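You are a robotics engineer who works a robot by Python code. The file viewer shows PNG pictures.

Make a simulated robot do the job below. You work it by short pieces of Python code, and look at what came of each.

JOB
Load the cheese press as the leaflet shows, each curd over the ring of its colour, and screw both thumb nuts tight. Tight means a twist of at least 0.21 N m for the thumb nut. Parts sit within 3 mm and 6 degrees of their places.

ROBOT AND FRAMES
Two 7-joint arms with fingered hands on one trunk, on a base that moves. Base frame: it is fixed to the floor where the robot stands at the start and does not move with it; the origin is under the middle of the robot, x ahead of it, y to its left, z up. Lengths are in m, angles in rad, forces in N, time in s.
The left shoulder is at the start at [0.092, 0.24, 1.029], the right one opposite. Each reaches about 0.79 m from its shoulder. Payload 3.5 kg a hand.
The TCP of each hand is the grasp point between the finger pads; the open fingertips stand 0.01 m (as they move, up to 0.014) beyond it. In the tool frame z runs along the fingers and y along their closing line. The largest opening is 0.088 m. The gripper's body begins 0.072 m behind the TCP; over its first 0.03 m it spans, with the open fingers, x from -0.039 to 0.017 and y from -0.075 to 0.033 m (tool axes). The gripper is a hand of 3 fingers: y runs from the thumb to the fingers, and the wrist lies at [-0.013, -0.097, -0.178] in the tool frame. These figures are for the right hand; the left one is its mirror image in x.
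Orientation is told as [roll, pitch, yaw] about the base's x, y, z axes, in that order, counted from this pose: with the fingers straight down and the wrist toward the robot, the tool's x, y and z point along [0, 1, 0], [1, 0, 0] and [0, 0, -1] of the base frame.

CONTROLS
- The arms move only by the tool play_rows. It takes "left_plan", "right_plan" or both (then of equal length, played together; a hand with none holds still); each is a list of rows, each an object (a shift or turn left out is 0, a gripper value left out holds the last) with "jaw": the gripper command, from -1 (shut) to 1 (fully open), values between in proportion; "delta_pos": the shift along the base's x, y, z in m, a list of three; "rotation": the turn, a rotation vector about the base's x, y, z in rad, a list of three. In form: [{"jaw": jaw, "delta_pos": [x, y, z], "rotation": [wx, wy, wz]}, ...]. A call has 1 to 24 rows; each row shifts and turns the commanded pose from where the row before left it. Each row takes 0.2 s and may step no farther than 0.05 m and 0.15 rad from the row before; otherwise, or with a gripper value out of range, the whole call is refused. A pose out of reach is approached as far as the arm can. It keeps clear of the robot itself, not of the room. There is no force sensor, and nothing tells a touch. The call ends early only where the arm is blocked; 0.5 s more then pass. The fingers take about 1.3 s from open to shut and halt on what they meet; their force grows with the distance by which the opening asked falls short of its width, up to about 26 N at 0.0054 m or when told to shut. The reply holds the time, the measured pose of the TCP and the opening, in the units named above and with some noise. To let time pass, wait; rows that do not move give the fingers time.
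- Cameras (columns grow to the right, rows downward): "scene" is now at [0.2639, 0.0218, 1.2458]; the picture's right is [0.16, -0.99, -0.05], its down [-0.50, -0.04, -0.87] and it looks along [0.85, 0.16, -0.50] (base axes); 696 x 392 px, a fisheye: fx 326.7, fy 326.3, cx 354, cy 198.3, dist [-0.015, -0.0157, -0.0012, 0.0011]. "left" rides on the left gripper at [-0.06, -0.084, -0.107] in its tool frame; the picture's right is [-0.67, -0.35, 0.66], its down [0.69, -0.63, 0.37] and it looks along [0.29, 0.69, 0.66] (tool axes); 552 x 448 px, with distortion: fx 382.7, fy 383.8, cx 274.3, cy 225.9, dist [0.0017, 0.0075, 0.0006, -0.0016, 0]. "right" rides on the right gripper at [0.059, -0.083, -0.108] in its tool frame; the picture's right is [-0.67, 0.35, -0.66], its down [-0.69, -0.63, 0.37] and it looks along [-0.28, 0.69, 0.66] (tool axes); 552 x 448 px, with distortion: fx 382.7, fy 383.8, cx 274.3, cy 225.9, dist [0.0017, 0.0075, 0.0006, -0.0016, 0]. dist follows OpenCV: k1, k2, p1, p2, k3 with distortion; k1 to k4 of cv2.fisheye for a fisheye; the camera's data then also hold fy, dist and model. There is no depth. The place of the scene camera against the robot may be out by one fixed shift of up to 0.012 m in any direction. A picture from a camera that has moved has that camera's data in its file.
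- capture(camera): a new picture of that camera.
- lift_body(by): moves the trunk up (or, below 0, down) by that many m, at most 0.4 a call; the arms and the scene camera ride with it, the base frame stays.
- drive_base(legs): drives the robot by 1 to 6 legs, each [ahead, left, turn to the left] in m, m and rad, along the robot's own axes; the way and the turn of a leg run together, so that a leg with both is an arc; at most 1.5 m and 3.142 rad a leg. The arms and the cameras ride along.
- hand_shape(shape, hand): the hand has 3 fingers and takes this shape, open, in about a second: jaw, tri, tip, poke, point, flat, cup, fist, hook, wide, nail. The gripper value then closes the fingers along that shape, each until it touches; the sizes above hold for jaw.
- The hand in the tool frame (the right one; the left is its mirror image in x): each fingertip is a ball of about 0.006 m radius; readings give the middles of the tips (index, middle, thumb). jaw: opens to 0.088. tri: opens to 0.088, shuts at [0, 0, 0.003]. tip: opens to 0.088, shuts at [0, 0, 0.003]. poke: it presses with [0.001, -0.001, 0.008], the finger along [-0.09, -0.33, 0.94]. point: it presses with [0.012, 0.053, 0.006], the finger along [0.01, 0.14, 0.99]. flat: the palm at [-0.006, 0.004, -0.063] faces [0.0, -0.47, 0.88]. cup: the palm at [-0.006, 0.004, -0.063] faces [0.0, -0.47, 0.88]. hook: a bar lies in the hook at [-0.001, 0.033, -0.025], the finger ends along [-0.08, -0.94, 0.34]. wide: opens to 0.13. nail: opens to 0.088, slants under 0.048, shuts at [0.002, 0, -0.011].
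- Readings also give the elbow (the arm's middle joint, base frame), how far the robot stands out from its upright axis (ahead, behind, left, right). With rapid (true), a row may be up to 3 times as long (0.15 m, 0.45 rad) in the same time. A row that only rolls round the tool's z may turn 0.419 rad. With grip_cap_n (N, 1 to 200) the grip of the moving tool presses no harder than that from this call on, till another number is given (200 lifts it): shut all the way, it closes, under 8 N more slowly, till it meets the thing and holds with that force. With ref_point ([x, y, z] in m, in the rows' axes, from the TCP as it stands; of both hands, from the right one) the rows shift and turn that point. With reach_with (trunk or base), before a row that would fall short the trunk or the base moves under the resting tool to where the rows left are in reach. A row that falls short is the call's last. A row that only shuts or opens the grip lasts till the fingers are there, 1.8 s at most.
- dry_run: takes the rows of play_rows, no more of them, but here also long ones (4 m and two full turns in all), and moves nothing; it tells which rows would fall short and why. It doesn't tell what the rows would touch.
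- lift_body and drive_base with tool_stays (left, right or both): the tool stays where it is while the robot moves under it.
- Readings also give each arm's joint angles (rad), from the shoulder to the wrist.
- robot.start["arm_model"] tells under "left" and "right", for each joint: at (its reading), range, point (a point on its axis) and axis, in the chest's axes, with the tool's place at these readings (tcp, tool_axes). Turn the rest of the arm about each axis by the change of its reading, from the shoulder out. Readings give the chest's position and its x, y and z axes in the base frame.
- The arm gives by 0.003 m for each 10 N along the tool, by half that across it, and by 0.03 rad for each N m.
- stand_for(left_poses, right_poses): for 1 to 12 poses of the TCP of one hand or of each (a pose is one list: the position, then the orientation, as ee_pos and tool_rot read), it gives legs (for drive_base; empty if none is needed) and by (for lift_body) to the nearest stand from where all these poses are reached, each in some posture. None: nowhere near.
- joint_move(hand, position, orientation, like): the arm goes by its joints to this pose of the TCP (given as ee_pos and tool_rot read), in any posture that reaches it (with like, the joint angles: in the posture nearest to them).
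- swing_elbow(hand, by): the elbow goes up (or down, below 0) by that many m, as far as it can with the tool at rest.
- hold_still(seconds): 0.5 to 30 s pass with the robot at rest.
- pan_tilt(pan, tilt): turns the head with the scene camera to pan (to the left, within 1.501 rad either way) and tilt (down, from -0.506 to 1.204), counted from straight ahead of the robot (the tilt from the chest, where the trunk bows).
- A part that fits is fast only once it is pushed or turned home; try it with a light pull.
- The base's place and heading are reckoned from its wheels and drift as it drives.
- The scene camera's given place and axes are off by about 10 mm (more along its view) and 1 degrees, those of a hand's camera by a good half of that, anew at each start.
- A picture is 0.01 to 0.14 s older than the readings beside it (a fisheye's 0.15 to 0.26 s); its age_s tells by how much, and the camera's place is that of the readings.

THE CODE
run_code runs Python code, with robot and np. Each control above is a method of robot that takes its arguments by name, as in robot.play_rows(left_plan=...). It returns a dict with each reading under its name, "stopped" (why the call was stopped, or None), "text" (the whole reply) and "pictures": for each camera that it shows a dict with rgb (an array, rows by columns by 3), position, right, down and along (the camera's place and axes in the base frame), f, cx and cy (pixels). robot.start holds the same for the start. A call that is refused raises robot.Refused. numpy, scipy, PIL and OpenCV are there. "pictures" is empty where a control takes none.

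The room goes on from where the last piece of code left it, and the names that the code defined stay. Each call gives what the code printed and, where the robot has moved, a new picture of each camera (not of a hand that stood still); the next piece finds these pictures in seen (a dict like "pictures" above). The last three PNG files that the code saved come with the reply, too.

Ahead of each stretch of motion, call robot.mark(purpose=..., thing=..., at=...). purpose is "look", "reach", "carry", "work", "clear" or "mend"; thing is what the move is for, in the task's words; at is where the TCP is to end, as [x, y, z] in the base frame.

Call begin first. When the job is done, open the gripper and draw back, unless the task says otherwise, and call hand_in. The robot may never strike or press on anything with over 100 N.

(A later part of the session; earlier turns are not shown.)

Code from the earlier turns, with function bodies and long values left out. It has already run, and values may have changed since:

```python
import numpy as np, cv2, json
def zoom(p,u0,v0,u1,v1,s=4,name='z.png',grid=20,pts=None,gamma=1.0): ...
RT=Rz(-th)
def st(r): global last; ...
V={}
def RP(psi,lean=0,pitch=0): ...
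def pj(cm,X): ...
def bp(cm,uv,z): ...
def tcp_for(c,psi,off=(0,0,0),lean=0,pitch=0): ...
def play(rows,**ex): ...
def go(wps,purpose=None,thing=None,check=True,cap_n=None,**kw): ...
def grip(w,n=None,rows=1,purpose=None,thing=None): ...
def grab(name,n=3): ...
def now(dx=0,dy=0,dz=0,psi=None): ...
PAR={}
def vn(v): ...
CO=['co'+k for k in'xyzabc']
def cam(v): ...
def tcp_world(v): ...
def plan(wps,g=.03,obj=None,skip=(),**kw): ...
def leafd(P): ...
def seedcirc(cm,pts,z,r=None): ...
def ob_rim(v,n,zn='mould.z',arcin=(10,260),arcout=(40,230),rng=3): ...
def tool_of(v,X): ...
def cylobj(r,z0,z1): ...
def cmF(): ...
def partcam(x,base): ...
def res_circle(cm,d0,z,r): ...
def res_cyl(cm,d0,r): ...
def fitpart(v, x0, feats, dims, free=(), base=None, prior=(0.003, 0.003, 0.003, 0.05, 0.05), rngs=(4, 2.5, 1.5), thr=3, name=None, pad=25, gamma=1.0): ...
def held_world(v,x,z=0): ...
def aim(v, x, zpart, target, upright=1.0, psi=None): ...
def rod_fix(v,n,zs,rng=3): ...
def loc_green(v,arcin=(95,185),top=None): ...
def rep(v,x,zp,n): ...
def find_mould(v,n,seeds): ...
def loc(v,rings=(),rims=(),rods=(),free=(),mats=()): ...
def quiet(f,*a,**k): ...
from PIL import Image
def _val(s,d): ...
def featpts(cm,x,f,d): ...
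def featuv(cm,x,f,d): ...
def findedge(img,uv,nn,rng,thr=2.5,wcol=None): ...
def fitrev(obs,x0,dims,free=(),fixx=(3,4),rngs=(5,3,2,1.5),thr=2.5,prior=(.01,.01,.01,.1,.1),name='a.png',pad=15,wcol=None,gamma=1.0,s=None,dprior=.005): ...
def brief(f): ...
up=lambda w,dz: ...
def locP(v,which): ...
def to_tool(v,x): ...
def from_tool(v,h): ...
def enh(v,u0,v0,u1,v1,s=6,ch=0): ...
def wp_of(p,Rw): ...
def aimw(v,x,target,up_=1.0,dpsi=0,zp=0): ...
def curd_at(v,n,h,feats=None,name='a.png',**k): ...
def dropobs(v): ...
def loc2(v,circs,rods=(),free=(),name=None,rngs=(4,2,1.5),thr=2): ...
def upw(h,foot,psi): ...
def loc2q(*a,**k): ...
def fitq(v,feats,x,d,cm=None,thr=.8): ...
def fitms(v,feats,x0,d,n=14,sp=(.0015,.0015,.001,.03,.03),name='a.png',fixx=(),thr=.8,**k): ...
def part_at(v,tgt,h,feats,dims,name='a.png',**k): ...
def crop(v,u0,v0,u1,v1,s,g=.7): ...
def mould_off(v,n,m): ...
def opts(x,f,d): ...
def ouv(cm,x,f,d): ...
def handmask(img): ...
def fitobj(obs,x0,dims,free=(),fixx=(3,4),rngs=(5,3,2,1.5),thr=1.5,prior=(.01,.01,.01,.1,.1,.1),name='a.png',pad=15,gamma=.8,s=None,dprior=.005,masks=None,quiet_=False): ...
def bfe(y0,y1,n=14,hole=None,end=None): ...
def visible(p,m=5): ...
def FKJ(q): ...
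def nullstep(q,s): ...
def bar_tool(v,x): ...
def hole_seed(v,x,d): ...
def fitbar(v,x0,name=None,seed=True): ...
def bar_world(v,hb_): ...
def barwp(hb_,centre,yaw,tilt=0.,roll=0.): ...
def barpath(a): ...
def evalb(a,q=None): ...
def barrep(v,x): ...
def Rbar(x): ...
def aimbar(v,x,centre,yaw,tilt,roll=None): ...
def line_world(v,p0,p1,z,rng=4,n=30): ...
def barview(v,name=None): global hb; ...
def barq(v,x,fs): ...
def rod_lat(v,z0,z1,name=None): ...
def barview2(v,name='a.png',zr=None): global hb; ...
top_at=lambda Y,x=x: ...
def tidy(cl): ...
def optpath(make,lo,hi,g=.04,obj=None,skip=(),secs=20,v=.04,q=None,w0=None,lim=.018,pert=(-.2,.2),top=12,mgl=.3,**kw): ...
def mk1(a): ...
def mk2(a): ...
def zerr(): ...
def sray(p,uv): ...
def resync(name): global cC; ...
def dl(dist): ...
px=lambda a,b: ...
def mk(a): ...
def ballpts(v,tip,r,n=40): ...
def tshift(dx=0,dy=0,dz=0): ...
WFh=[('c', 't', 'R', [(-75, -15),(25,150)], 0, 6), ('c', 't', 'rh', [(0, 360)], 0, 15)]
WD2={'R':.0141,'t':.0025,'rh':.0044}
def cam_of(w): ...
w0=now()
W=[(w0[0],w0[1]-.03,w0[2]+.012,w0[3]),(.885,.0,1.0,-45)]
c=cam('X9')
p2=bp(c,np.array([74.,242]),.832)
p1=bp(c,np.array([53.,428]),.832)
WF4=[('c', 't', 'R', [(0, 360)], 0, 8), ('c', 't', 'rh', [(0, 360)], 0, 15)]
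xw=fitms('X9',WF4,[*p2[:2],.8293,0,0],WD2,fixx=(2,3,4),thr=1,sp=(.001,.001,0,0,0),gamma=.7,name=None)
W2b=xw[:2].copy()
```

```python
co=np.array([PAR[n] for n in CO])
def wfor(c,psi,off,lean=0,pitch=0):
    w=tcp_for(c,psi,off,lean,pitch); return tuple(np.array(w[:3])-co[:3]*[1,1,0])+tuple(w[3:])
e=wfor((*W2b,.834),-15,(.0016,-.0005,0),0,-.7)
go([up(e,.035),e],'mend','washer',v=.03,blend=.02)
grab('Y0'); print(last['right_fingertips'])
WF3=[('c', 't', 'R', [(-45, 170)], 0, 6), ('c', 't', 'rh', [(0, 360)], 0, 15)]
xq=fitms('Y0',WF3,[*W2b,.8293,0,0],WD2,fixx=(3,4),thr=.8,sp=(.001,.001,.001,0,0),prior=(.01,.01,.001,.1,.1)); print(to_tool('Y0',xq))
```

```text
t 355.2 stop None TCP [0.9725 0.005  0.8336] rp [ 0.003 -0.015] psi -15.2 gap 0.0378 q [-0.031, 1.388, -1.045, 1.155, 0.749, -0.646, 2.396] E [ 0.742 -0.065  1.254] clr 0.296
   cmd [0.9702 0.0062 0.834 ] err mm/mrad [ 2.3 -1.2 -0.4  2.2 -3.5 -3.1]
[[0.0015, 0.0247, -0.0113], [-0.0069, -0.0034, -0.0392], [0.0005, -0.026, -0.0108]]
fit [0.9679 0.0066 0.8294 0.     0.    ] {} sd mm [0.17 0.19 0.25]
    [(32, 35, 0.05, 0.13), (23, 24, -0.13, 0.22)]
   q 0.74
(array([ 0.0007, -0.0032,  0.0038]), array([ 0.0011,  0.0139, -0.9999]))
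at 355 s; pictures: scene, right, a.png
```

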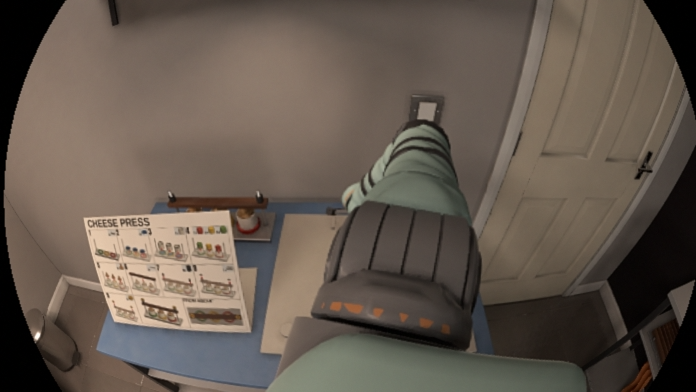

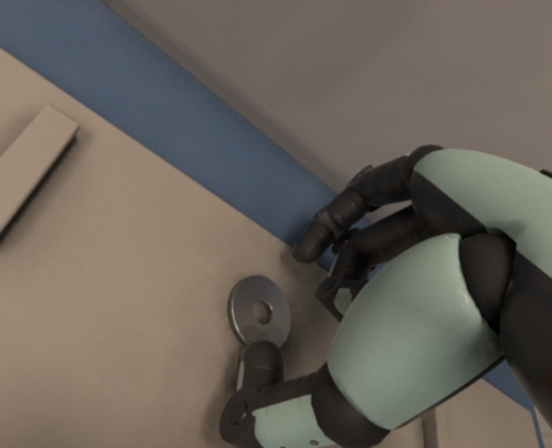

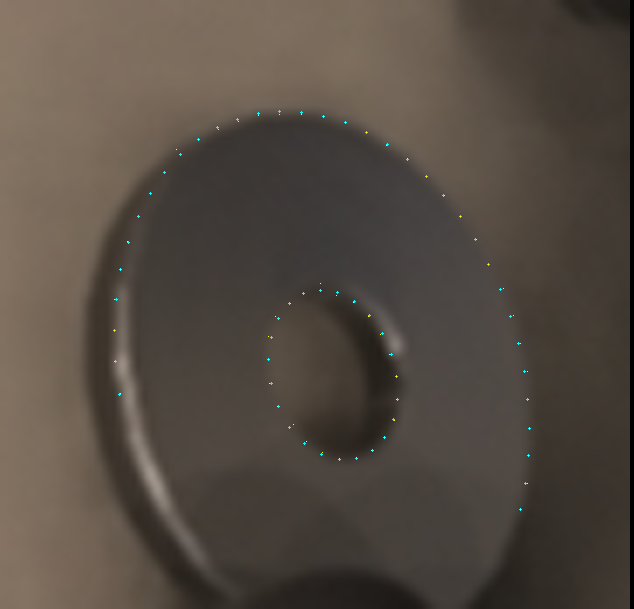

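```python
c=cam('Y0'); print(bp(c,np.array([[10.,54],[150,152],[280,243]]),.8293))
t,Rt=tcp_world('Y0'); print('index',t+Rt@np.array([.0015-.0014,.0247-.0024,0]))
zoom(V['Y0'],220,200,340,300,8,'z.png',gamma=.6)
```

```text
[[1.0063 0.113  0.8293]
 [1.0047 0.0657 0.8293]
 [1.0026 0.0018 0.8293]]
index [ 0.9923 -0.0006  0.8336]
at 355 s; pictures: z.png
```

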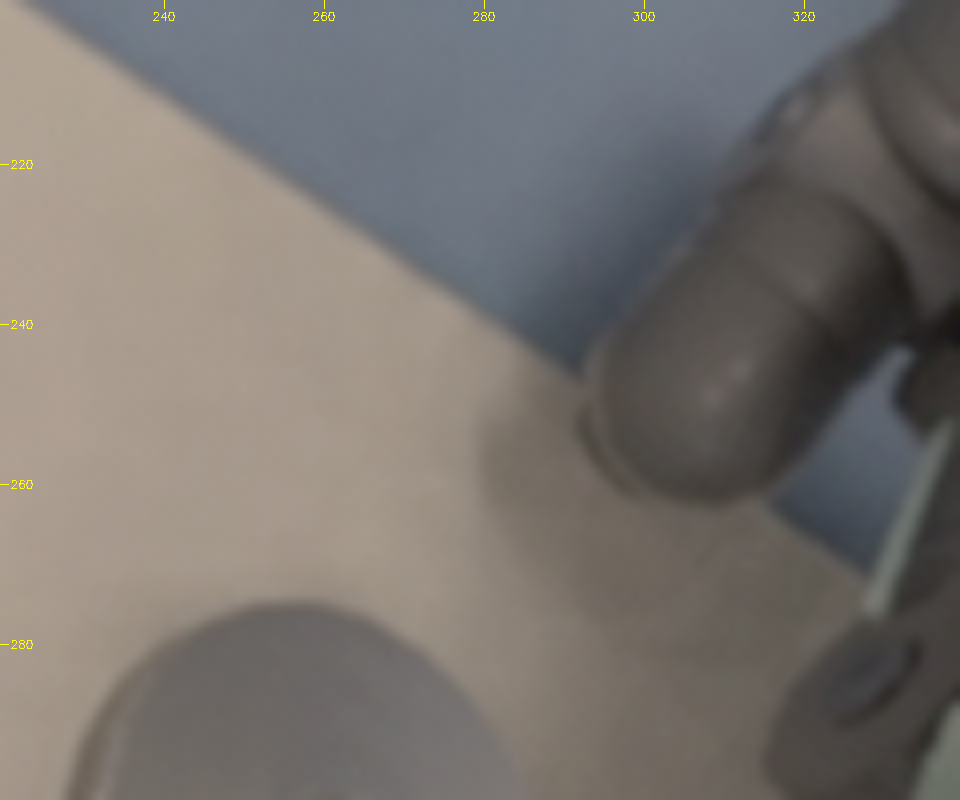

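```python
go([tshift(-.0013,-.0024,-.006),tshift(-.0013,-.0024,-.0103)],'mend','washer',v=.004,blend=0,ease=False)
grab('Y1'); V['Y1']['contact']=True; print(last['right_fingertips'])
xq=fitms('Y1',WF3,[*xq[:3],0,0],WD2,fixx=(3,4),thr=.8,sp=(.001,.001,.001,0,0),prior=(.01,.01,.001,.1,.1)); print(to_tool('Y1',xq))
Image.fromarray(np.hstack([crop(v,200,225,340,448,4,.6) for v in ('X5','Y1')])).save('z.png')
```

```text
t 356.0 stop None TCP [0.9684 0.0041 0.8234] rp [ 0.004 -0.016] psi -15.2 gap 0.0382 q [-0.033, 1.356, -1.04, 1.131, 0.724, -0.648, 2.407] E [ 0.74  -0.066  1.244] clr 0.297
   cmd [0.9675 0.0056 0.8237] err mm/mrad [ 0.9 -1.5 -0.3  2.9 -4.7 -3.1]
[[0.0015, 0.0247, -0.0113], [-0.0069, -0.0034, -0.0392], [0.0005, -0.026, -0.0108]]
fit [0.9693 0.0059 0.8289 0.     0.    ] {} sd mm [0.19 0.2  0.25]
    [(30, 35, 0.04, 0.21), (23, 24, -0.12, 0.31)]
   q 0.65
(array([ 0.0023,  0.0003, -0.0055]), array([ 0.0025,  0.0152, -0.9999]))
at 356 s; pictures: scene, right, a.png, z.png
```

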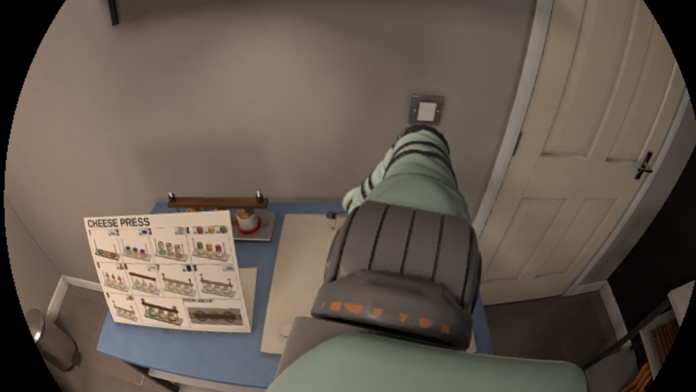

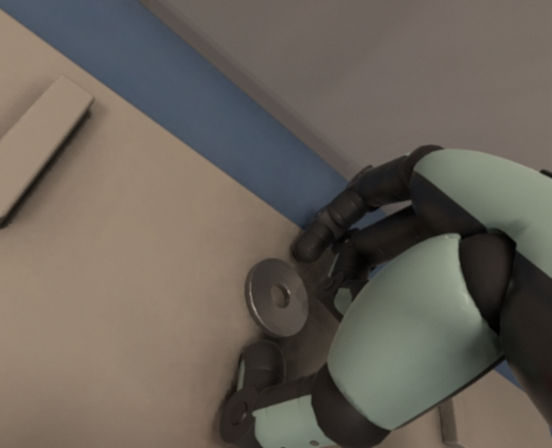

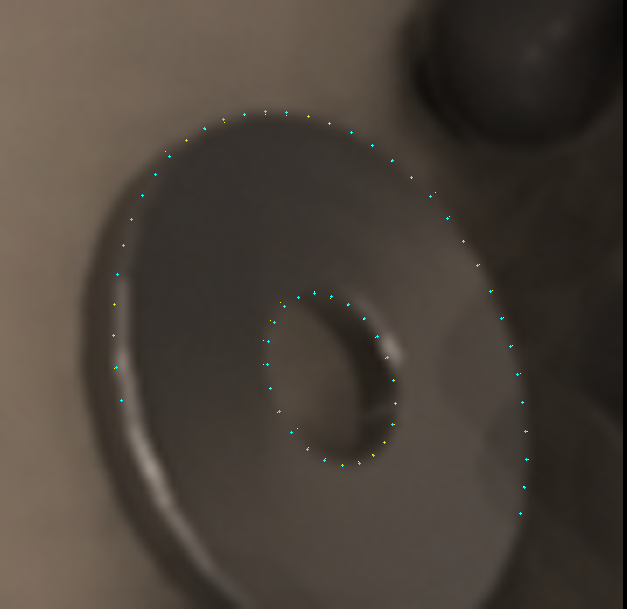

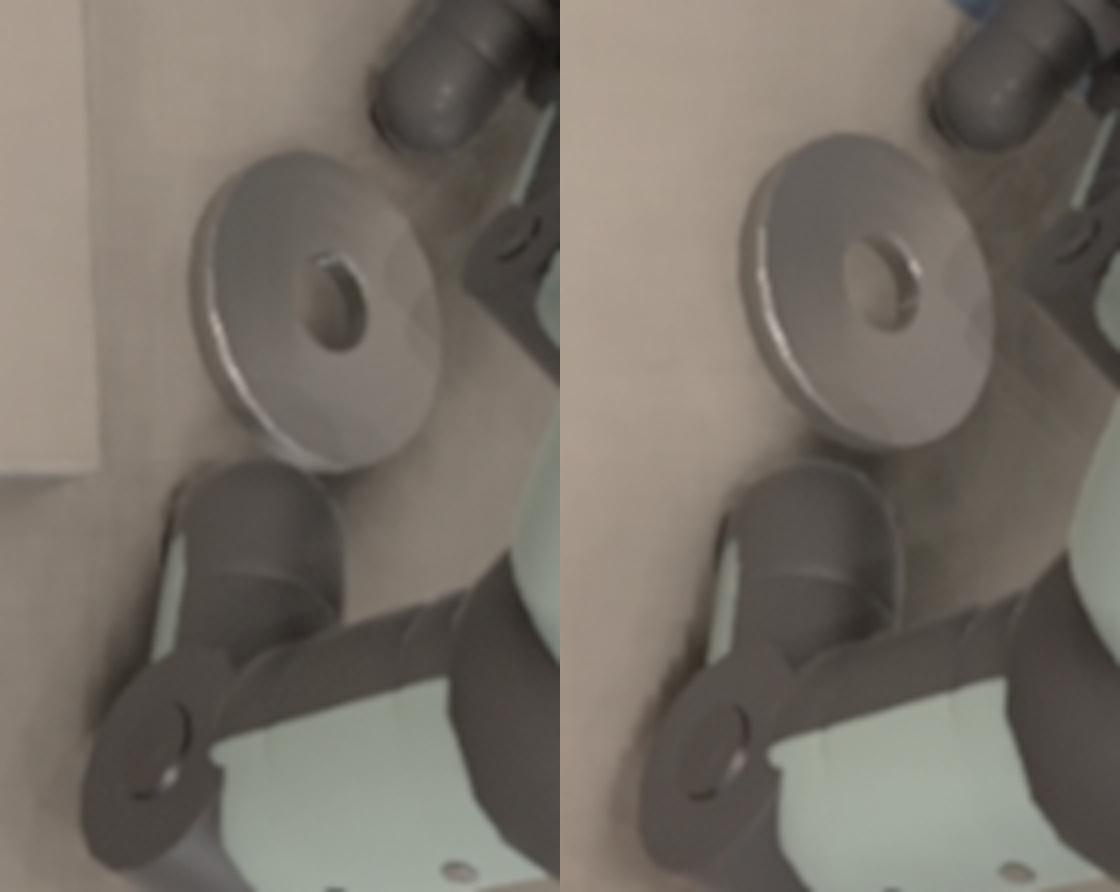

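```python
go([tshift(.0003,0,-.0012)],'mend','washer',v=.002,ease=False)
grip(0,5)
grab('Y2',1); V['Y2']['contact']=True
go([now(dz=.010)],'carry','washer',v=.005,ease=False,cap_n=2.5)
names=['Y2']
for i in range(3):
    if i: st(robot.hold_still(seconds=2))
    grab('Y3%d'%i,2); names.append('Y3%d'%i); print(last['right_fingertips'],last['right_finger_gap'])
for v in names:
    xq=fitms(v,WFh,from_tool(v,(np.array([0.0015,-.001,-.004]),np.array([0,0,-1.]))),WD2,n=6,thr=.8,sp=(.001,.001,.001,.03,.03),name=None); print(v,to_tool(v,xq))
Image.fromarray(np.hstack([crop(v,225,235,320,370,3,.6) for v in names])).save('z.png')
```

```text
t 356.4 stop None TCP [0.9681 0.0041 0.8233] rp [ 0.004 -0.016] psi -15.2 gap 0.0381 q [-0.033, 1.354, -1.04, 1.129, 0.724, -0.648, 2.407] E [ 0.74  -0.066  1.244] clr 0.297
   cmd [0.9676 0.0059 0.8225] err mm/mrad [ 0.5 -1.8  0.8  2.9 -4.7 -3.1]
t 357.1 stop None TCP [0.9684 0.0051 0.8226] rp [ 0.004 -0.016] psi -15.2 gap 0.0286 q [-0.031, 1.353, -1.04, 1.126, 0.724, -0.646, 2.405] E [ 0.738 -0.063  1.245] clr 0.296
   cmd [0.9676 0.0059 0.8225] err mm/mrad [ 0.8 -0.8  0.1  2.9 -4.7 -3.1]
[[0.0023, 0.0176, -0.0109], [-0.0069, -0.0034, -0.0392], [0.0005, -0.0208, -0.0121]]
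t 358.2 stop None TCP [0.9688 0.0049 0.8312] rp [ 0.002 -0.015] psi -15.3 gap 0.0136 q [-0.045, 1.386, -1.031, 1.171, 0.73, -0.661, 2.421] E [ 0.744 -0.066  1.254] clr 0.295
   cmd [0.9676 0.0059 0.8325] err mm/mrad [ 1.2 -0.9 -1.3  1.2 -3.2 -5.2]
[[0.003, 0.0111, -0.0099], [-0.0069, -0.0034, -0.0392], [0.0019, -0.0147, -0.0111]] 0.0136
t 360.5 stop None TCP [0.969  0.0051 0.831 ] rp [ 0.    -0.015] psi -15.2 gap 0.0 q [-0.045, 1.386, -1.031, 1.171, 0.73, -0.661, 2.421] E [ 0.744 -0.066  1.254] clr 0.295
[[0.0027, 0.0029, -0.0111], [-0.0067, -0.0026, -0.0434], [0.002, -0.0061, -0.0118]] 0.0
t 362.5 stop None TCP [0.969  0.0051 0.831 ] rp [ 0.    -0.015] psi -15.2 gap 0.0 q [-0.045, 1.386, -1.031, 1.171, 0.73, -0.661, 2.421] E [ 0.744 -0.066  1.254] clr 0.295
[[0.0027, 0.0029, -0.0111], [-0.0067, -0.0026, -0.0434], [0.002, -0.0061, -0.0118]] 0.0
fit [ 0.9686  0.006   0.8282 -0.0234 -0.0137] {} sd mm [0.22 0.27 0.31 6.44 7.84]
    [(25, 30, -0.02, 0.1), (23, 24, -0.06, 0.24)]
   q 0.71
Y2 (array([ 0.0016, -0.0001, -0.0055]), array([ 0.0219, -0.0033, -0.9998]))
fit [ 0.9679  0.0044  0.8353 -0.0275  0.1357] {} sd mm [ 0.48  0.52  0.66  9.57 10.89]
    [(16, 30, 0.03, 0.18), (14, 24, 0.02, 0.61)]
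   q 0.31
Y30 (array([-0.0003,  0.0006, -0.0037]), array([ 0.0628,  0.1372, -0.9886]))
fit [ 0.9689  0.003   0.8344 -0.1938 -0.0995] {} sd mm [ 0.38  0.45  0.52 14.11 14.22]
    [(16, 30, -0.01, 0.14), (14, 24, -0.06, 0.49)]
   q 0.36
Y31 (array([-0.0015,  0.0019, -0.0029]), array([ 0.16  , -0.1318, -0.9783]))
fit [ 0.9711  0.0012  0.8311 -0.1358 -0.1798] {} sd mm [ 0.47  0.61  0.68 21.76 17.2 ]
    [(16, 30, -0.05, 0.29), (14, 24, 0.27, 0.4)]
   q 0.31
Y32 (array([-0.0026,  0.0045,  0.0005]), array([ 0.0836, -0.1936, -0.9775]))
at 363 s; pictures: scene, right, z.png
```

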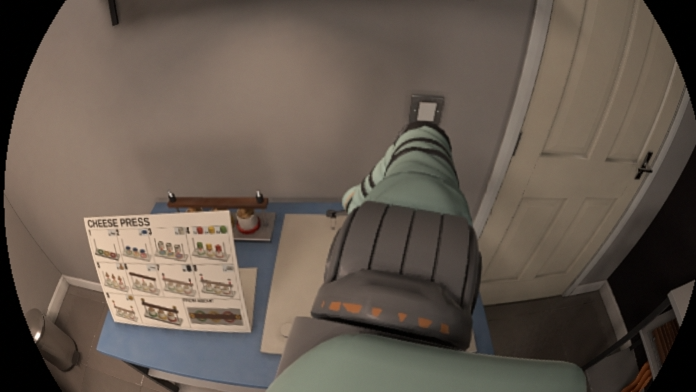

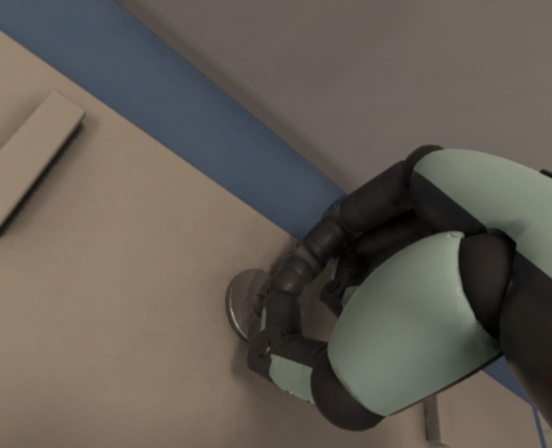

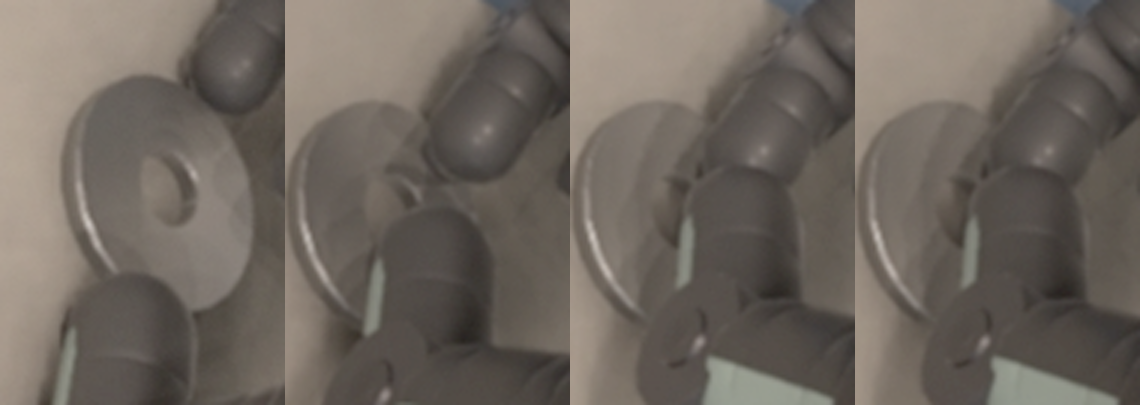

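```python
Image.fromarray(np.hstack([crop('Y0',0,85,110,255,5,.7),crop('Y1',0,65,110,235,5,.7)])).save('z.png')
print(visible(np.array([.947,.095,.835])))
```

```text
[('D1', [446, 219], 0.46), ('D2', [467, 209], 0.45), ('G1', [125, 56], 0.27), ('G2', [144, 7], 0.24), ('G3', [143, 7], 0.24), ('K1', [252, 195], 0.2), ('K2', [252, 195], 0.2), ('K4', [62, 406], 0.26), ('K5', [181, 237], 0.26), ('K6', [263, 186], 0.2), ('K7', [262, 186], 0.2), ('K8', [235, 195], 0.21), ('L1', [306, 31], 0.44), ('L3', [315, 13], 0.43), ('Q1', [250, 45], 0.3), ('Q2', [288, 15], 0.29), ('Q3', [288, 15], 0.29), ('Q4', [268, 36], 0.3), ('Q5', [268, 36], 0.3), ('Q6', [223, 71], 0.31)]
at 363 s; pictures: z.png
```

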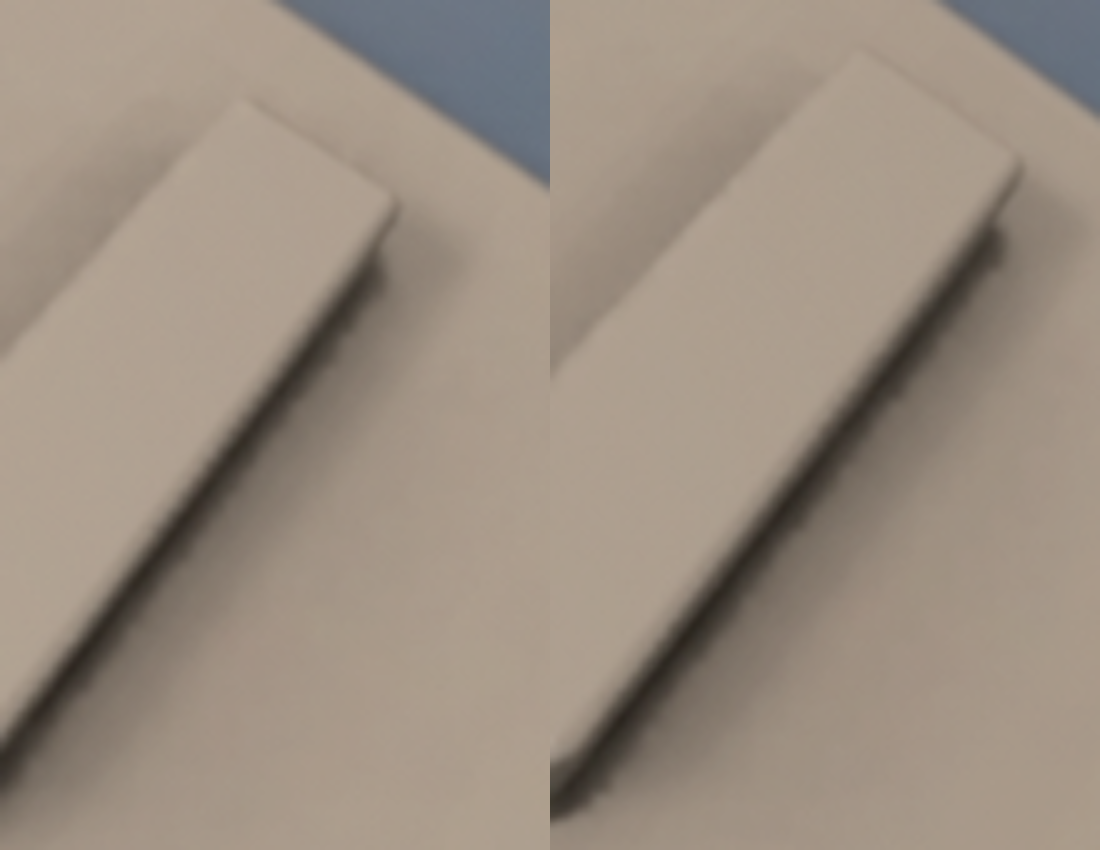

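```python
for z in (.8345,.8355,.8365):
    print(z,np.round(bp(cam('Y0'),np.array([[243/5-.5,85+97/5-.5],[398/5-.5,85+203/5-.5]]),z)[:,:2],4).tolist(),np.round(bp(cam('Y1'),np.array([[312/5-.5,65+50/5-.5],[472/5-.5,65+162/5-.5],[25/5-.5,65+765/5-.5]]),z)[:,:2],4).tolist())
Image.fromarray(np.hstack([crop('K6',215,105,345,225,4,.7),crop('K5',135,160,265,280,4,.7)])).save('z.png')
Image.fromarray(np.hstack([crop('G1',75,0,215,100,4,.7),crop('Q6',173,0,313,100,4,.7)])).save('a.png')
```

```text
0.8345 [[0.9937, 0.0973], [0.9933, 0.088]] [[0.9949, 0.0966], [0.9947, 0.0874], [0.95, 0.0875]]
0.8355 [[0.9929, 0.0972], [0.9925, 0.0879]] [[0.9939, 0.0965], [0.9938, 0.0874], [0.9495, 0.0875]]
0.8365 [[0.9921, 0.097], [0.9916, 0.0879]] [[0.9929, 0.0963], [0.9928, 0.0873], [0.9491, 0.0875]]
at 363 s; pictures: z.png, a.png
```

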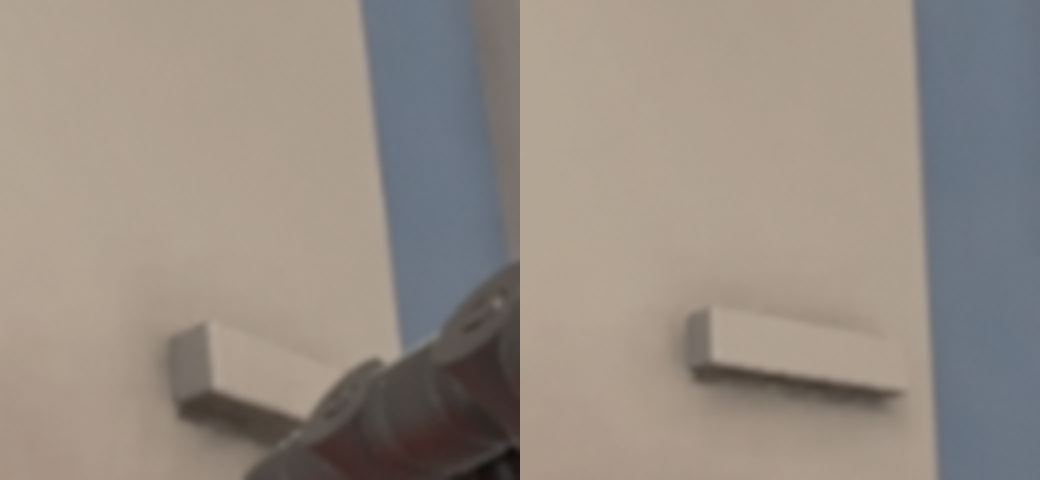

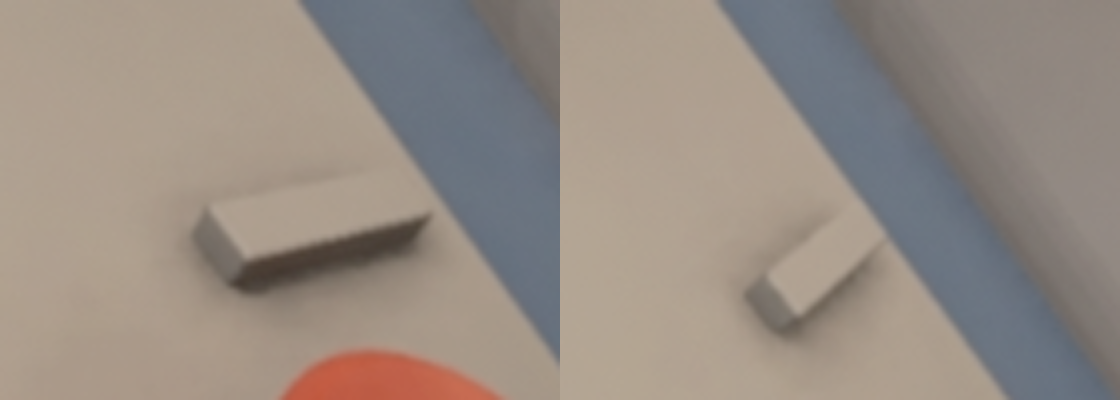

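```python
for v,u0,v0,bot,top in [('K6',215,105,(178,413),(212,391)),('K6',215,105,(168,342),(208,322)),('G1',75,0,(235,285),(247,259)),('G1',75,0,(193,234),(207,207))]:
    c=cam(v); pb=bp(c,np.array([u0+bot[0]/4-.5,v0+bot[1]/4-.5]),.8293); tp=np.array([u0+top[0]/4-.5,v0+top[1]/4-.5])
    hs_=np.linspace(0,.012,121); e_=[np.linalg.norm(np.ravel(pj(c,pb+[0,0,h_]))-tp) for h_ in hs_]; print(v,np.round(pb,4),'h',hs_[np.argmin(e_)],round(min(e_),2))
for ps in(-45,-55):
    plan([tcp_for((.968,.006,.8245),ps,(.0015,0,0)),tcp_for((.968,.006,.837),ps,(.0015,0,0)),tcp_for((.958,.092,.837),ps,(.0015,0,0)),tcp_for((.958,.092,.826),ps,(.0015,0,0))],.02,None,(),v=.03)
```

```text
K6 [0.9495 0.0853 0.8293] h 0.0063 2.33
K6 [0.9487 0.0949 0.8293] h 0.0071 0.97
G1 [0.9506 0.0879 0.8293] h 0.0057 1.2
G1 [0.9501 0.0971 0.8293] h 0.006 0.66
plan n 9 end q [ 0.25  1.18 -0.97  0.94  1.23 -1.22  2.56] E [0.74 0.   1.2 ] maxdq 0.11 mg 0.43 err 0.000 {'wall': (0.039, 0, 7), 'table': (-0.016, 8, 1), 'b0': (0.035, 8, 16)}
plan n 10 end q [ 0.3   1.12 -0.96  0.83  1.34 -1.32  2.62] E [0.73 0.02 1.19] maxdq 0.12 mg 0.36 err 0.000 {'wall': (0.039, 0, 7), 'table': (-0.016, 9, 1), 'b0': (0.031, 9, 16)}
at 363 s; pictures: none, as the robot has not moved
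```

```python
W2b=np.array([.9685,.006])
e=wfor((*W2b,.8315),-50,(.0014,-.0005,0),0,0)
go([e],'mend','washer',v=.03,jaw=.037,cap_n=200)
grab('Y4'); print(last['right_fingertips'])
xq=fitms('Y4',WF3,[*W2b,.8293,0,0],WD2,fixx=(3,4),thr=.8,sp=(.002,.002,.001,0,0),prior=(.01,.01,.001,.1,.1)); print(to_tool('Y4',xq))
```

```text
t 364.4 stop None TCP [0.9694 0.0057 0.8302] rp [ 0.002 -0.008] psi -50.1 gap 0.0372 q [0.094, 1.274, -0.97, 0.972, 1.29, -1.093, 2.534] E [ 0.738 -0.035  1.224] clr 0.256
   cmd [0.9687 0.0055 0.8315] err mm/mrad [ 0.8  0.2 -1.3 -4.9 -6.7 -2.3]
[[0.0014, 0.0238, -0.0093], [-0.0082, -0.0033, -0.0403], [0.0014, -0.0254, -0.0111]]
fit [0.9663 0.0082 0.8295 0.     0.    ] {} sd mm [0.04 0.26 0.27]
    [(30, 35, -0.04, 0.24), (24, 24, -0.03, 0.16)]
   q 0.76
(array([ 0.0007, -0.0039,  0.001 ]), array([ 0.0003,  0.0055, -1.    ]))
at 364 s; pictures: scene, right, a.png
```

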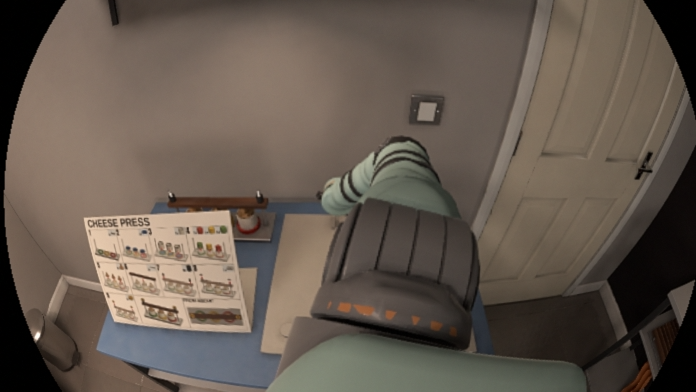

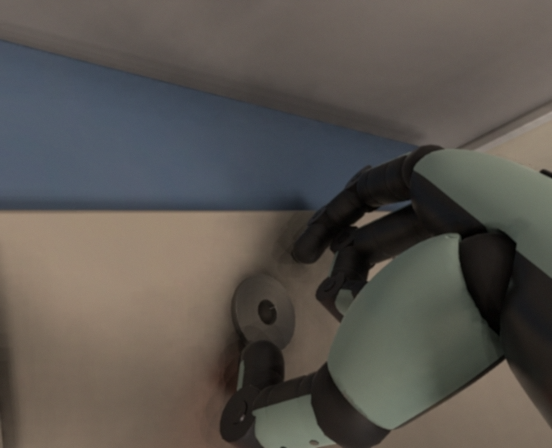

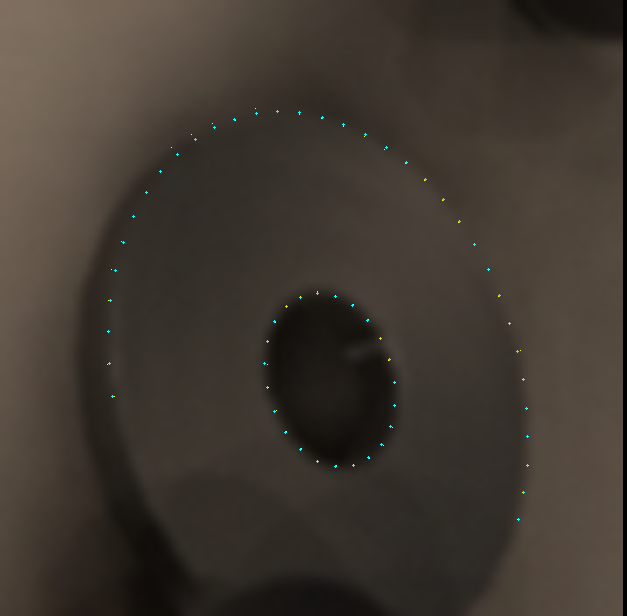

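```python
def nailpick(dx,dy,dz,restxy,psi,purpose,thing):
    go([tshift(dx,dy,dz*.6),tshift(dx,dy,dz)],purpose,thing,v=.004,blend=0,ease=False)
    r=grip(0,5)
    for k in range(3):
        if last['right_finger_gap']<=.0248: break
        play([{'jaw':-1.,'delta_pos':[0,0,.0004 if k else 0.]},{'jaw':-1.}]); print(last['right_fingertips'])
    g=last['right_finger_gap']
    if not .0205<g<=.0248: print('gap',g); return False
    e=wfor((*restxy,.8320),psi,(.0014,-.0012,0),0,0); w0=now()
    go([(w0[0],w0[1],.8385,w0[3]),(e[0],e[1],.8385,*e[3:]),e],'carry',thing,v=.025,blend=.005)
    print(last['right_fingertips']); return True
ok=nailpick(-.0010,-.003,-.0072,(.957,.093),-50,'mend','washer')
if ok and last['right_finger_gap']>.018: grip(.034,200)
grab('Y5'); zoom(V['Y5'],180,220,360,420,5,'z.png',gamma=.5)
```

```text
t 365.4 stop None TCP [0.9668 0.0059 0.8239] rp [ 0.001 -0.008] psi -50.1 gap 0.0372 q [0.101, 1.251, -0.972, 0.949, 1.281, -1.089, 2.529] E [ 0.737 -0.031  1.218] clr 0.255
   cmd [0.966  0.0072 0.8243] err mm/mrad [ 0.8 -1.3 -0.4 -5.5 -5.9 -2.3]
t 366.1 stop None TCP [0.9665 0.0063 0.8236] rp [-0.002 -0.008] psi -50.0 gap 0.0264 q [0.101, 1.251, -0.972, 0.951, 1.281, -1.089, 2.529] E [ 0.737 -0.031  1.218] clr 0.255
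   cmd [0.966  0.0072 0.8243] err mm/mrad [ 0.5 -0.9 -0.7 -7.4 -3.6  0.7]
[[0.0019, 0.0178, -0.0108], [-0.0082, -0.0033, -0.0403], [0.0012, -0.0192, -0.0111]]
t 367.0 stop None TCP [0.9667 0.0055 0.8255] rp [ 0.    -0.009] psi -50.0 gap 0.0224 q [0.101, 1.253, -0.97, 0.953, 1.281, -1.089, 2.531] E [ 0.737 -0.035  1.218] clr 0.256
   cmd [0.966  0.0072 0.8243] err mm/mrad [ 0.7 -1.7  1.2 -6.9 -5.8  0.7]
[[0.0022, 0.0159, -0.0117], [-0.0065, -0.0024, -0.0443], [0.0011, -0.0188, -0.0107]]
t 368.6 stop None TCP [0.9583 0.0914 0.8326] rp [-0.001 -0.009] psi -50.1 gap 0.0224 q [0.286, 1.194, -1.0, 0.944, 1.321, -1.293, 2.609] E [0.739 0.006 1.207] clr 0.183
   cmd [0.9576 0.092  0.832 ] err mm/mrad [ 0.7 -0.6  0.6 -7.5 -5.  -1.3]
[[0.0019, 0.0159, -0.0099], [-0.0065, -0.0024, -0.0443], [-0.0011, -0.0196, -0.0122]]
t 370.0 stop None TCP [0.9587 0.0918 0.8321] rp [-0.002 -0.007] psi -50.0 gap 0.0337 q [0.284, 1.194, -1.0, 0.944, 1.319, -1.29, 2.609] E [0.737 0.01  1.208] clr 0.183
   cmd [0.9576 0.092  0.832 ] err mm/mrad [ 1.1 -0.2  0.1 -6.6 -3.   0.7]
[[0.0008, 0.0235, -0.01], [-0.0067, -0.0031, -0.0401], [0.0003, -0.0233, -0.0121]]
at 370 s; pictures: scene, right, z.png
```

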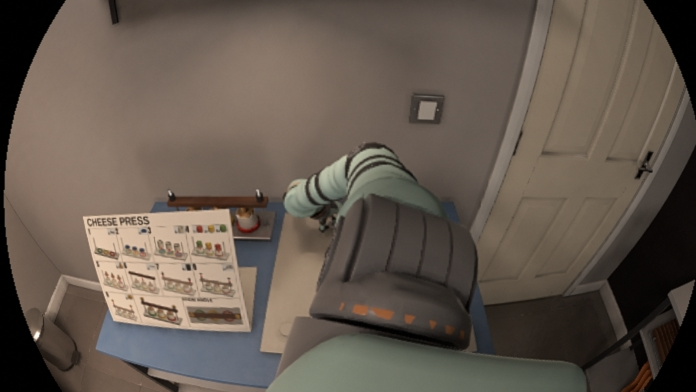

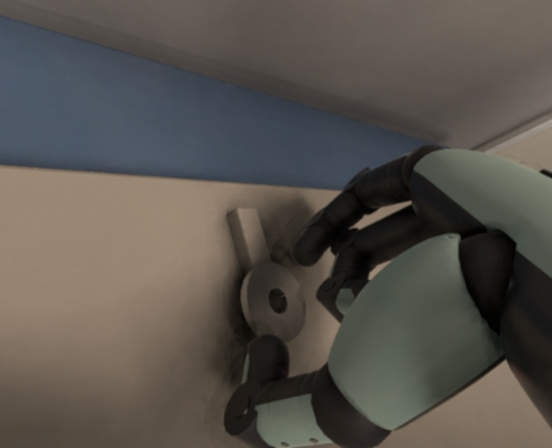

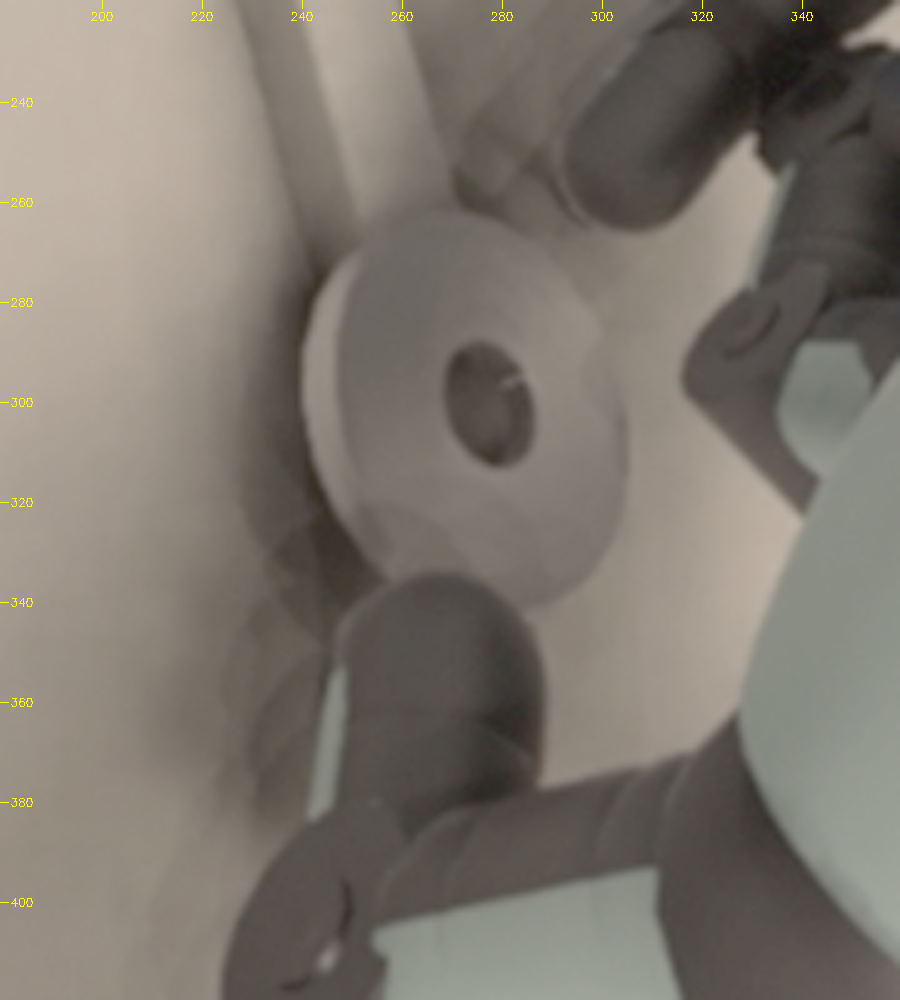

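```python
WF5=[('c', 't', 'R', [(-50, 165)], 0, 6), ('c', 't', 'rh', [(0, 360)], 0, 15),('c',0,'R',[(130,175)],0,5)]
xq,dq=fitrev([('Y5',WF5)],[.957,.0925,.8353],{**WD2,'t':.003},free=('t',),fixx=(),thr=.8,prior=(.01,.01,.002,.1,.1),gamma=.6); print(to_tool('Y5',xq))
c=cam('Y5'); print(bp(c,np.array([[241.,235],[251,262],[262,232],[269,255]]),.8353))
```

```text
fit [ 0.9579  0.0934  0.8359  0.0109 -0.0044] {'t': 0.0033} sd mm [0.05 0.4  0.43 6.66 5.58 0.1 ]
    [(31, 35, -0.04, 0.17), (24, 24, 0.1, 0.13), (9, 9, 0.04, 0.16)]
(array([ 0.002 , -0.0015, -0.0041]), array([-0.0124,  0.0106, -0.9999]))
[[0.9841 0.0978 0.8353]
 [0.9737 0.0968 0.8353]
 [0.9847 0.0868 0.8353]
 [0.9753 0.0868 0.8353]]
at 370 s; pictures: a.png
```

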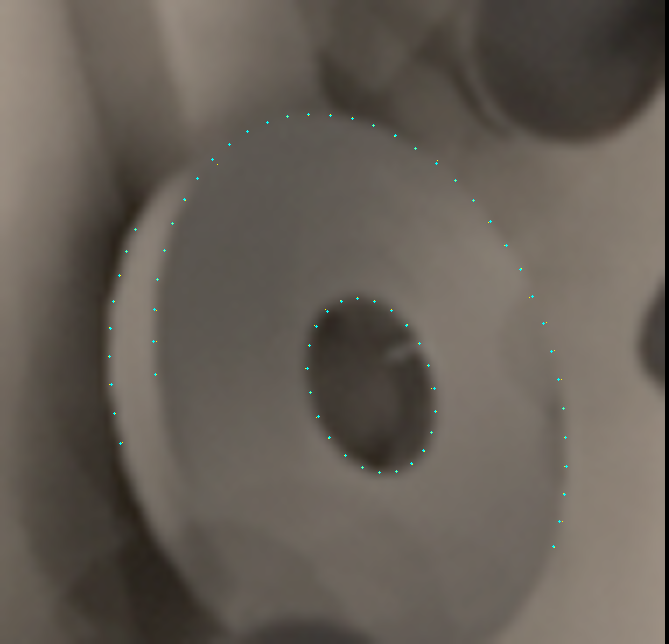

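```python
WD3={'R':.0141,'t':.0032,'rh':.0044}
go([tshift(.0006,-.0005,-.0056)],'reach','washer',v=.003,ease=False)
grip(0,5); play([{'jaw':-1.}]*2); print(last['right_fingertips'])
grab('Y6',1)
go([now(dz=.010)],'carry','washer',v=.005,ease=False)
names=['Y6']
for i in range(2):
    if i: st(robot.hold_still(seconds=3))
    grab('Y7%d'%i,2); names.append('Y7%d'%i); print(last['right_fingertips'],last['right_finger_gap'])
WFg=[('c', 't', 'R', [(-75, -30),(40,150)], 0, 6), ('c', 't', 'rh', [(0, 360)], 0, 15),('c',0,'R',[(125,160)],0,5)]
for v in names:
    xq=fitms(v,WFg,from_tool(v,(np.array([0.0015,-.001,-.0096]),np.array([0,0,-1.]))),WD3,n=6,thr=.8,sp=(.001,.001,.001,.03,.03),name='a.png',gamma=.5); print(v,to_tool(v,xq))
Image.fromarray(np.hstack([crop(v,235,235,335,370,4,.5) for v in names])).save('z.png')
```

```text
t 370.9 stop None TCP [0.9589 0.0915 0.8248] rp [-0.002 -0.007] psi -50.0 gap 0.0338 q [0.295, 1.164, -1.002, 0.897, 1.311, -1.276, 2.587] E [0.736 0.015 1.202] clr 0.184
   cmd [0.9578 0.0927 0.8264] err mm/mrad [ 1.1 -1.2 -1.6 -6.6 -3.   0.7]
t 372.0 stop None TCP [0.9587 0.0911 0.8249] rp [-0.002 -0.007] psi -50.0 gap 0.0231 q [0.293, 1.166, -1.002, 0.901, 1.311, -1.276, 2.588] E [0.736 0.013 1.203] clr 0.184
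   cmd [0.9578 0.0927 0.8264] err mm/mrad [ 1.  -1.7 -1.5 -6.6 -3.   0.7]
[[0.002, 0.016, -0.0106], [-0.0062, -0.0026, -0.0431], [0.0004, -0.0184, -0.012]]
t 372.9 stop None TCP [0.9589 0.091  0.8258] rp [-0.001 -0.009] psi -50.1 gap 0.0164 q [0.293, 1.168, -1.002, 0.901, 1.311, -1.276, 2.588] E [0.737 0.014 1.204] clr 0.184
   cmd [0.9578 0.0927 0.8264] err mm/mrad [ 1.2 -1.7 -0.6 -7.5 -5.  -1.3]
[[0.0026, 0.0124, -0.011], [-0.0068, -0.0022, -0.045], [0.0023, -0.0151, -0.0115]]
t 374.0 stop None TCP [0.9576 0.0929 0.8355] rp [-0.002 -0.008] psi -50.0 gap 0.0103 q [0.284, 1.203, -0.995, 0.958, 1.325, -1.3, 2.615] E [0.739 0.007 1.211] clr 0.181
   cmd [0.9578 0.0927 0.8364] err mm/mrad [-0.1  0.2 -0.9 -7.4 -3.6  0.7]
[[0.0029, 0.0088, -0.0119], [-0.0069, -0.0034, -0.047], [0.0024, -0.0111, -0.0132]] 0.0103
t 377.0 stop None TCP [0.9579 0.0924 0.8354] rp [-0.002 -0.008] psi -50.0 gap 0.0001 q [0.284, 1.203, -0.995, 0.956, 1.325, -1.3, 2.613] E [0.739 0.007 1.211] clr 0.182
[[0.0044, 0.0023, -0.0111], [-0.0072, -0.0018, -0.0482], [0.0018, -0.0067, -0.0121]] 0.0001
fit [ 0.9578  0.0991  0.8392 -0.0076 -0.0243] {} sd mm [ 0.07  0.54  0.5  12.18  9.31]
    [(16, 25, -0.05, 0.37), (16, 24, 0.02, 0.4), (5, 7, 0.13, 0.54)]
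   q 0.33
Y6 (array([ 0.0052, -0.0058, -0.0133]), array([-0.0146, -0.0159, -0.9998]))
fit [ 0.9557  0.0907  0.8424 -0.0669  0.1748] {} sd mm [ 0.07  0.94  0.83 17.11 16.71]
    [(11, 25, 0.06, 0.3), (9, 24, -0.21, 0.27), (1, 7, -0.07, 0.07)]
   q 0.20
Y70 (array([-0.002 ,  0.0001, -0.0067]), array([ 0.1741,  0.066 , -0.9825]))
fit [ 0.9588  0.093   0.8447 -0.0523 -0.0149] {} sd mm [ 0.09  0.63  0.56 15.14 14.61]
    [(13, 25, -0.0, 0.29), (6, 24, 0.11, 0.23), (5, 7, 0.08, 0.09)]
   q 0.29
Y71 (array([ 0.0019,  0.0001, -0.009 ]), array([ 0.0203, -0.0443, -0.9988]))
at 377 s; pictures: scene, right, a.png, z.png
```

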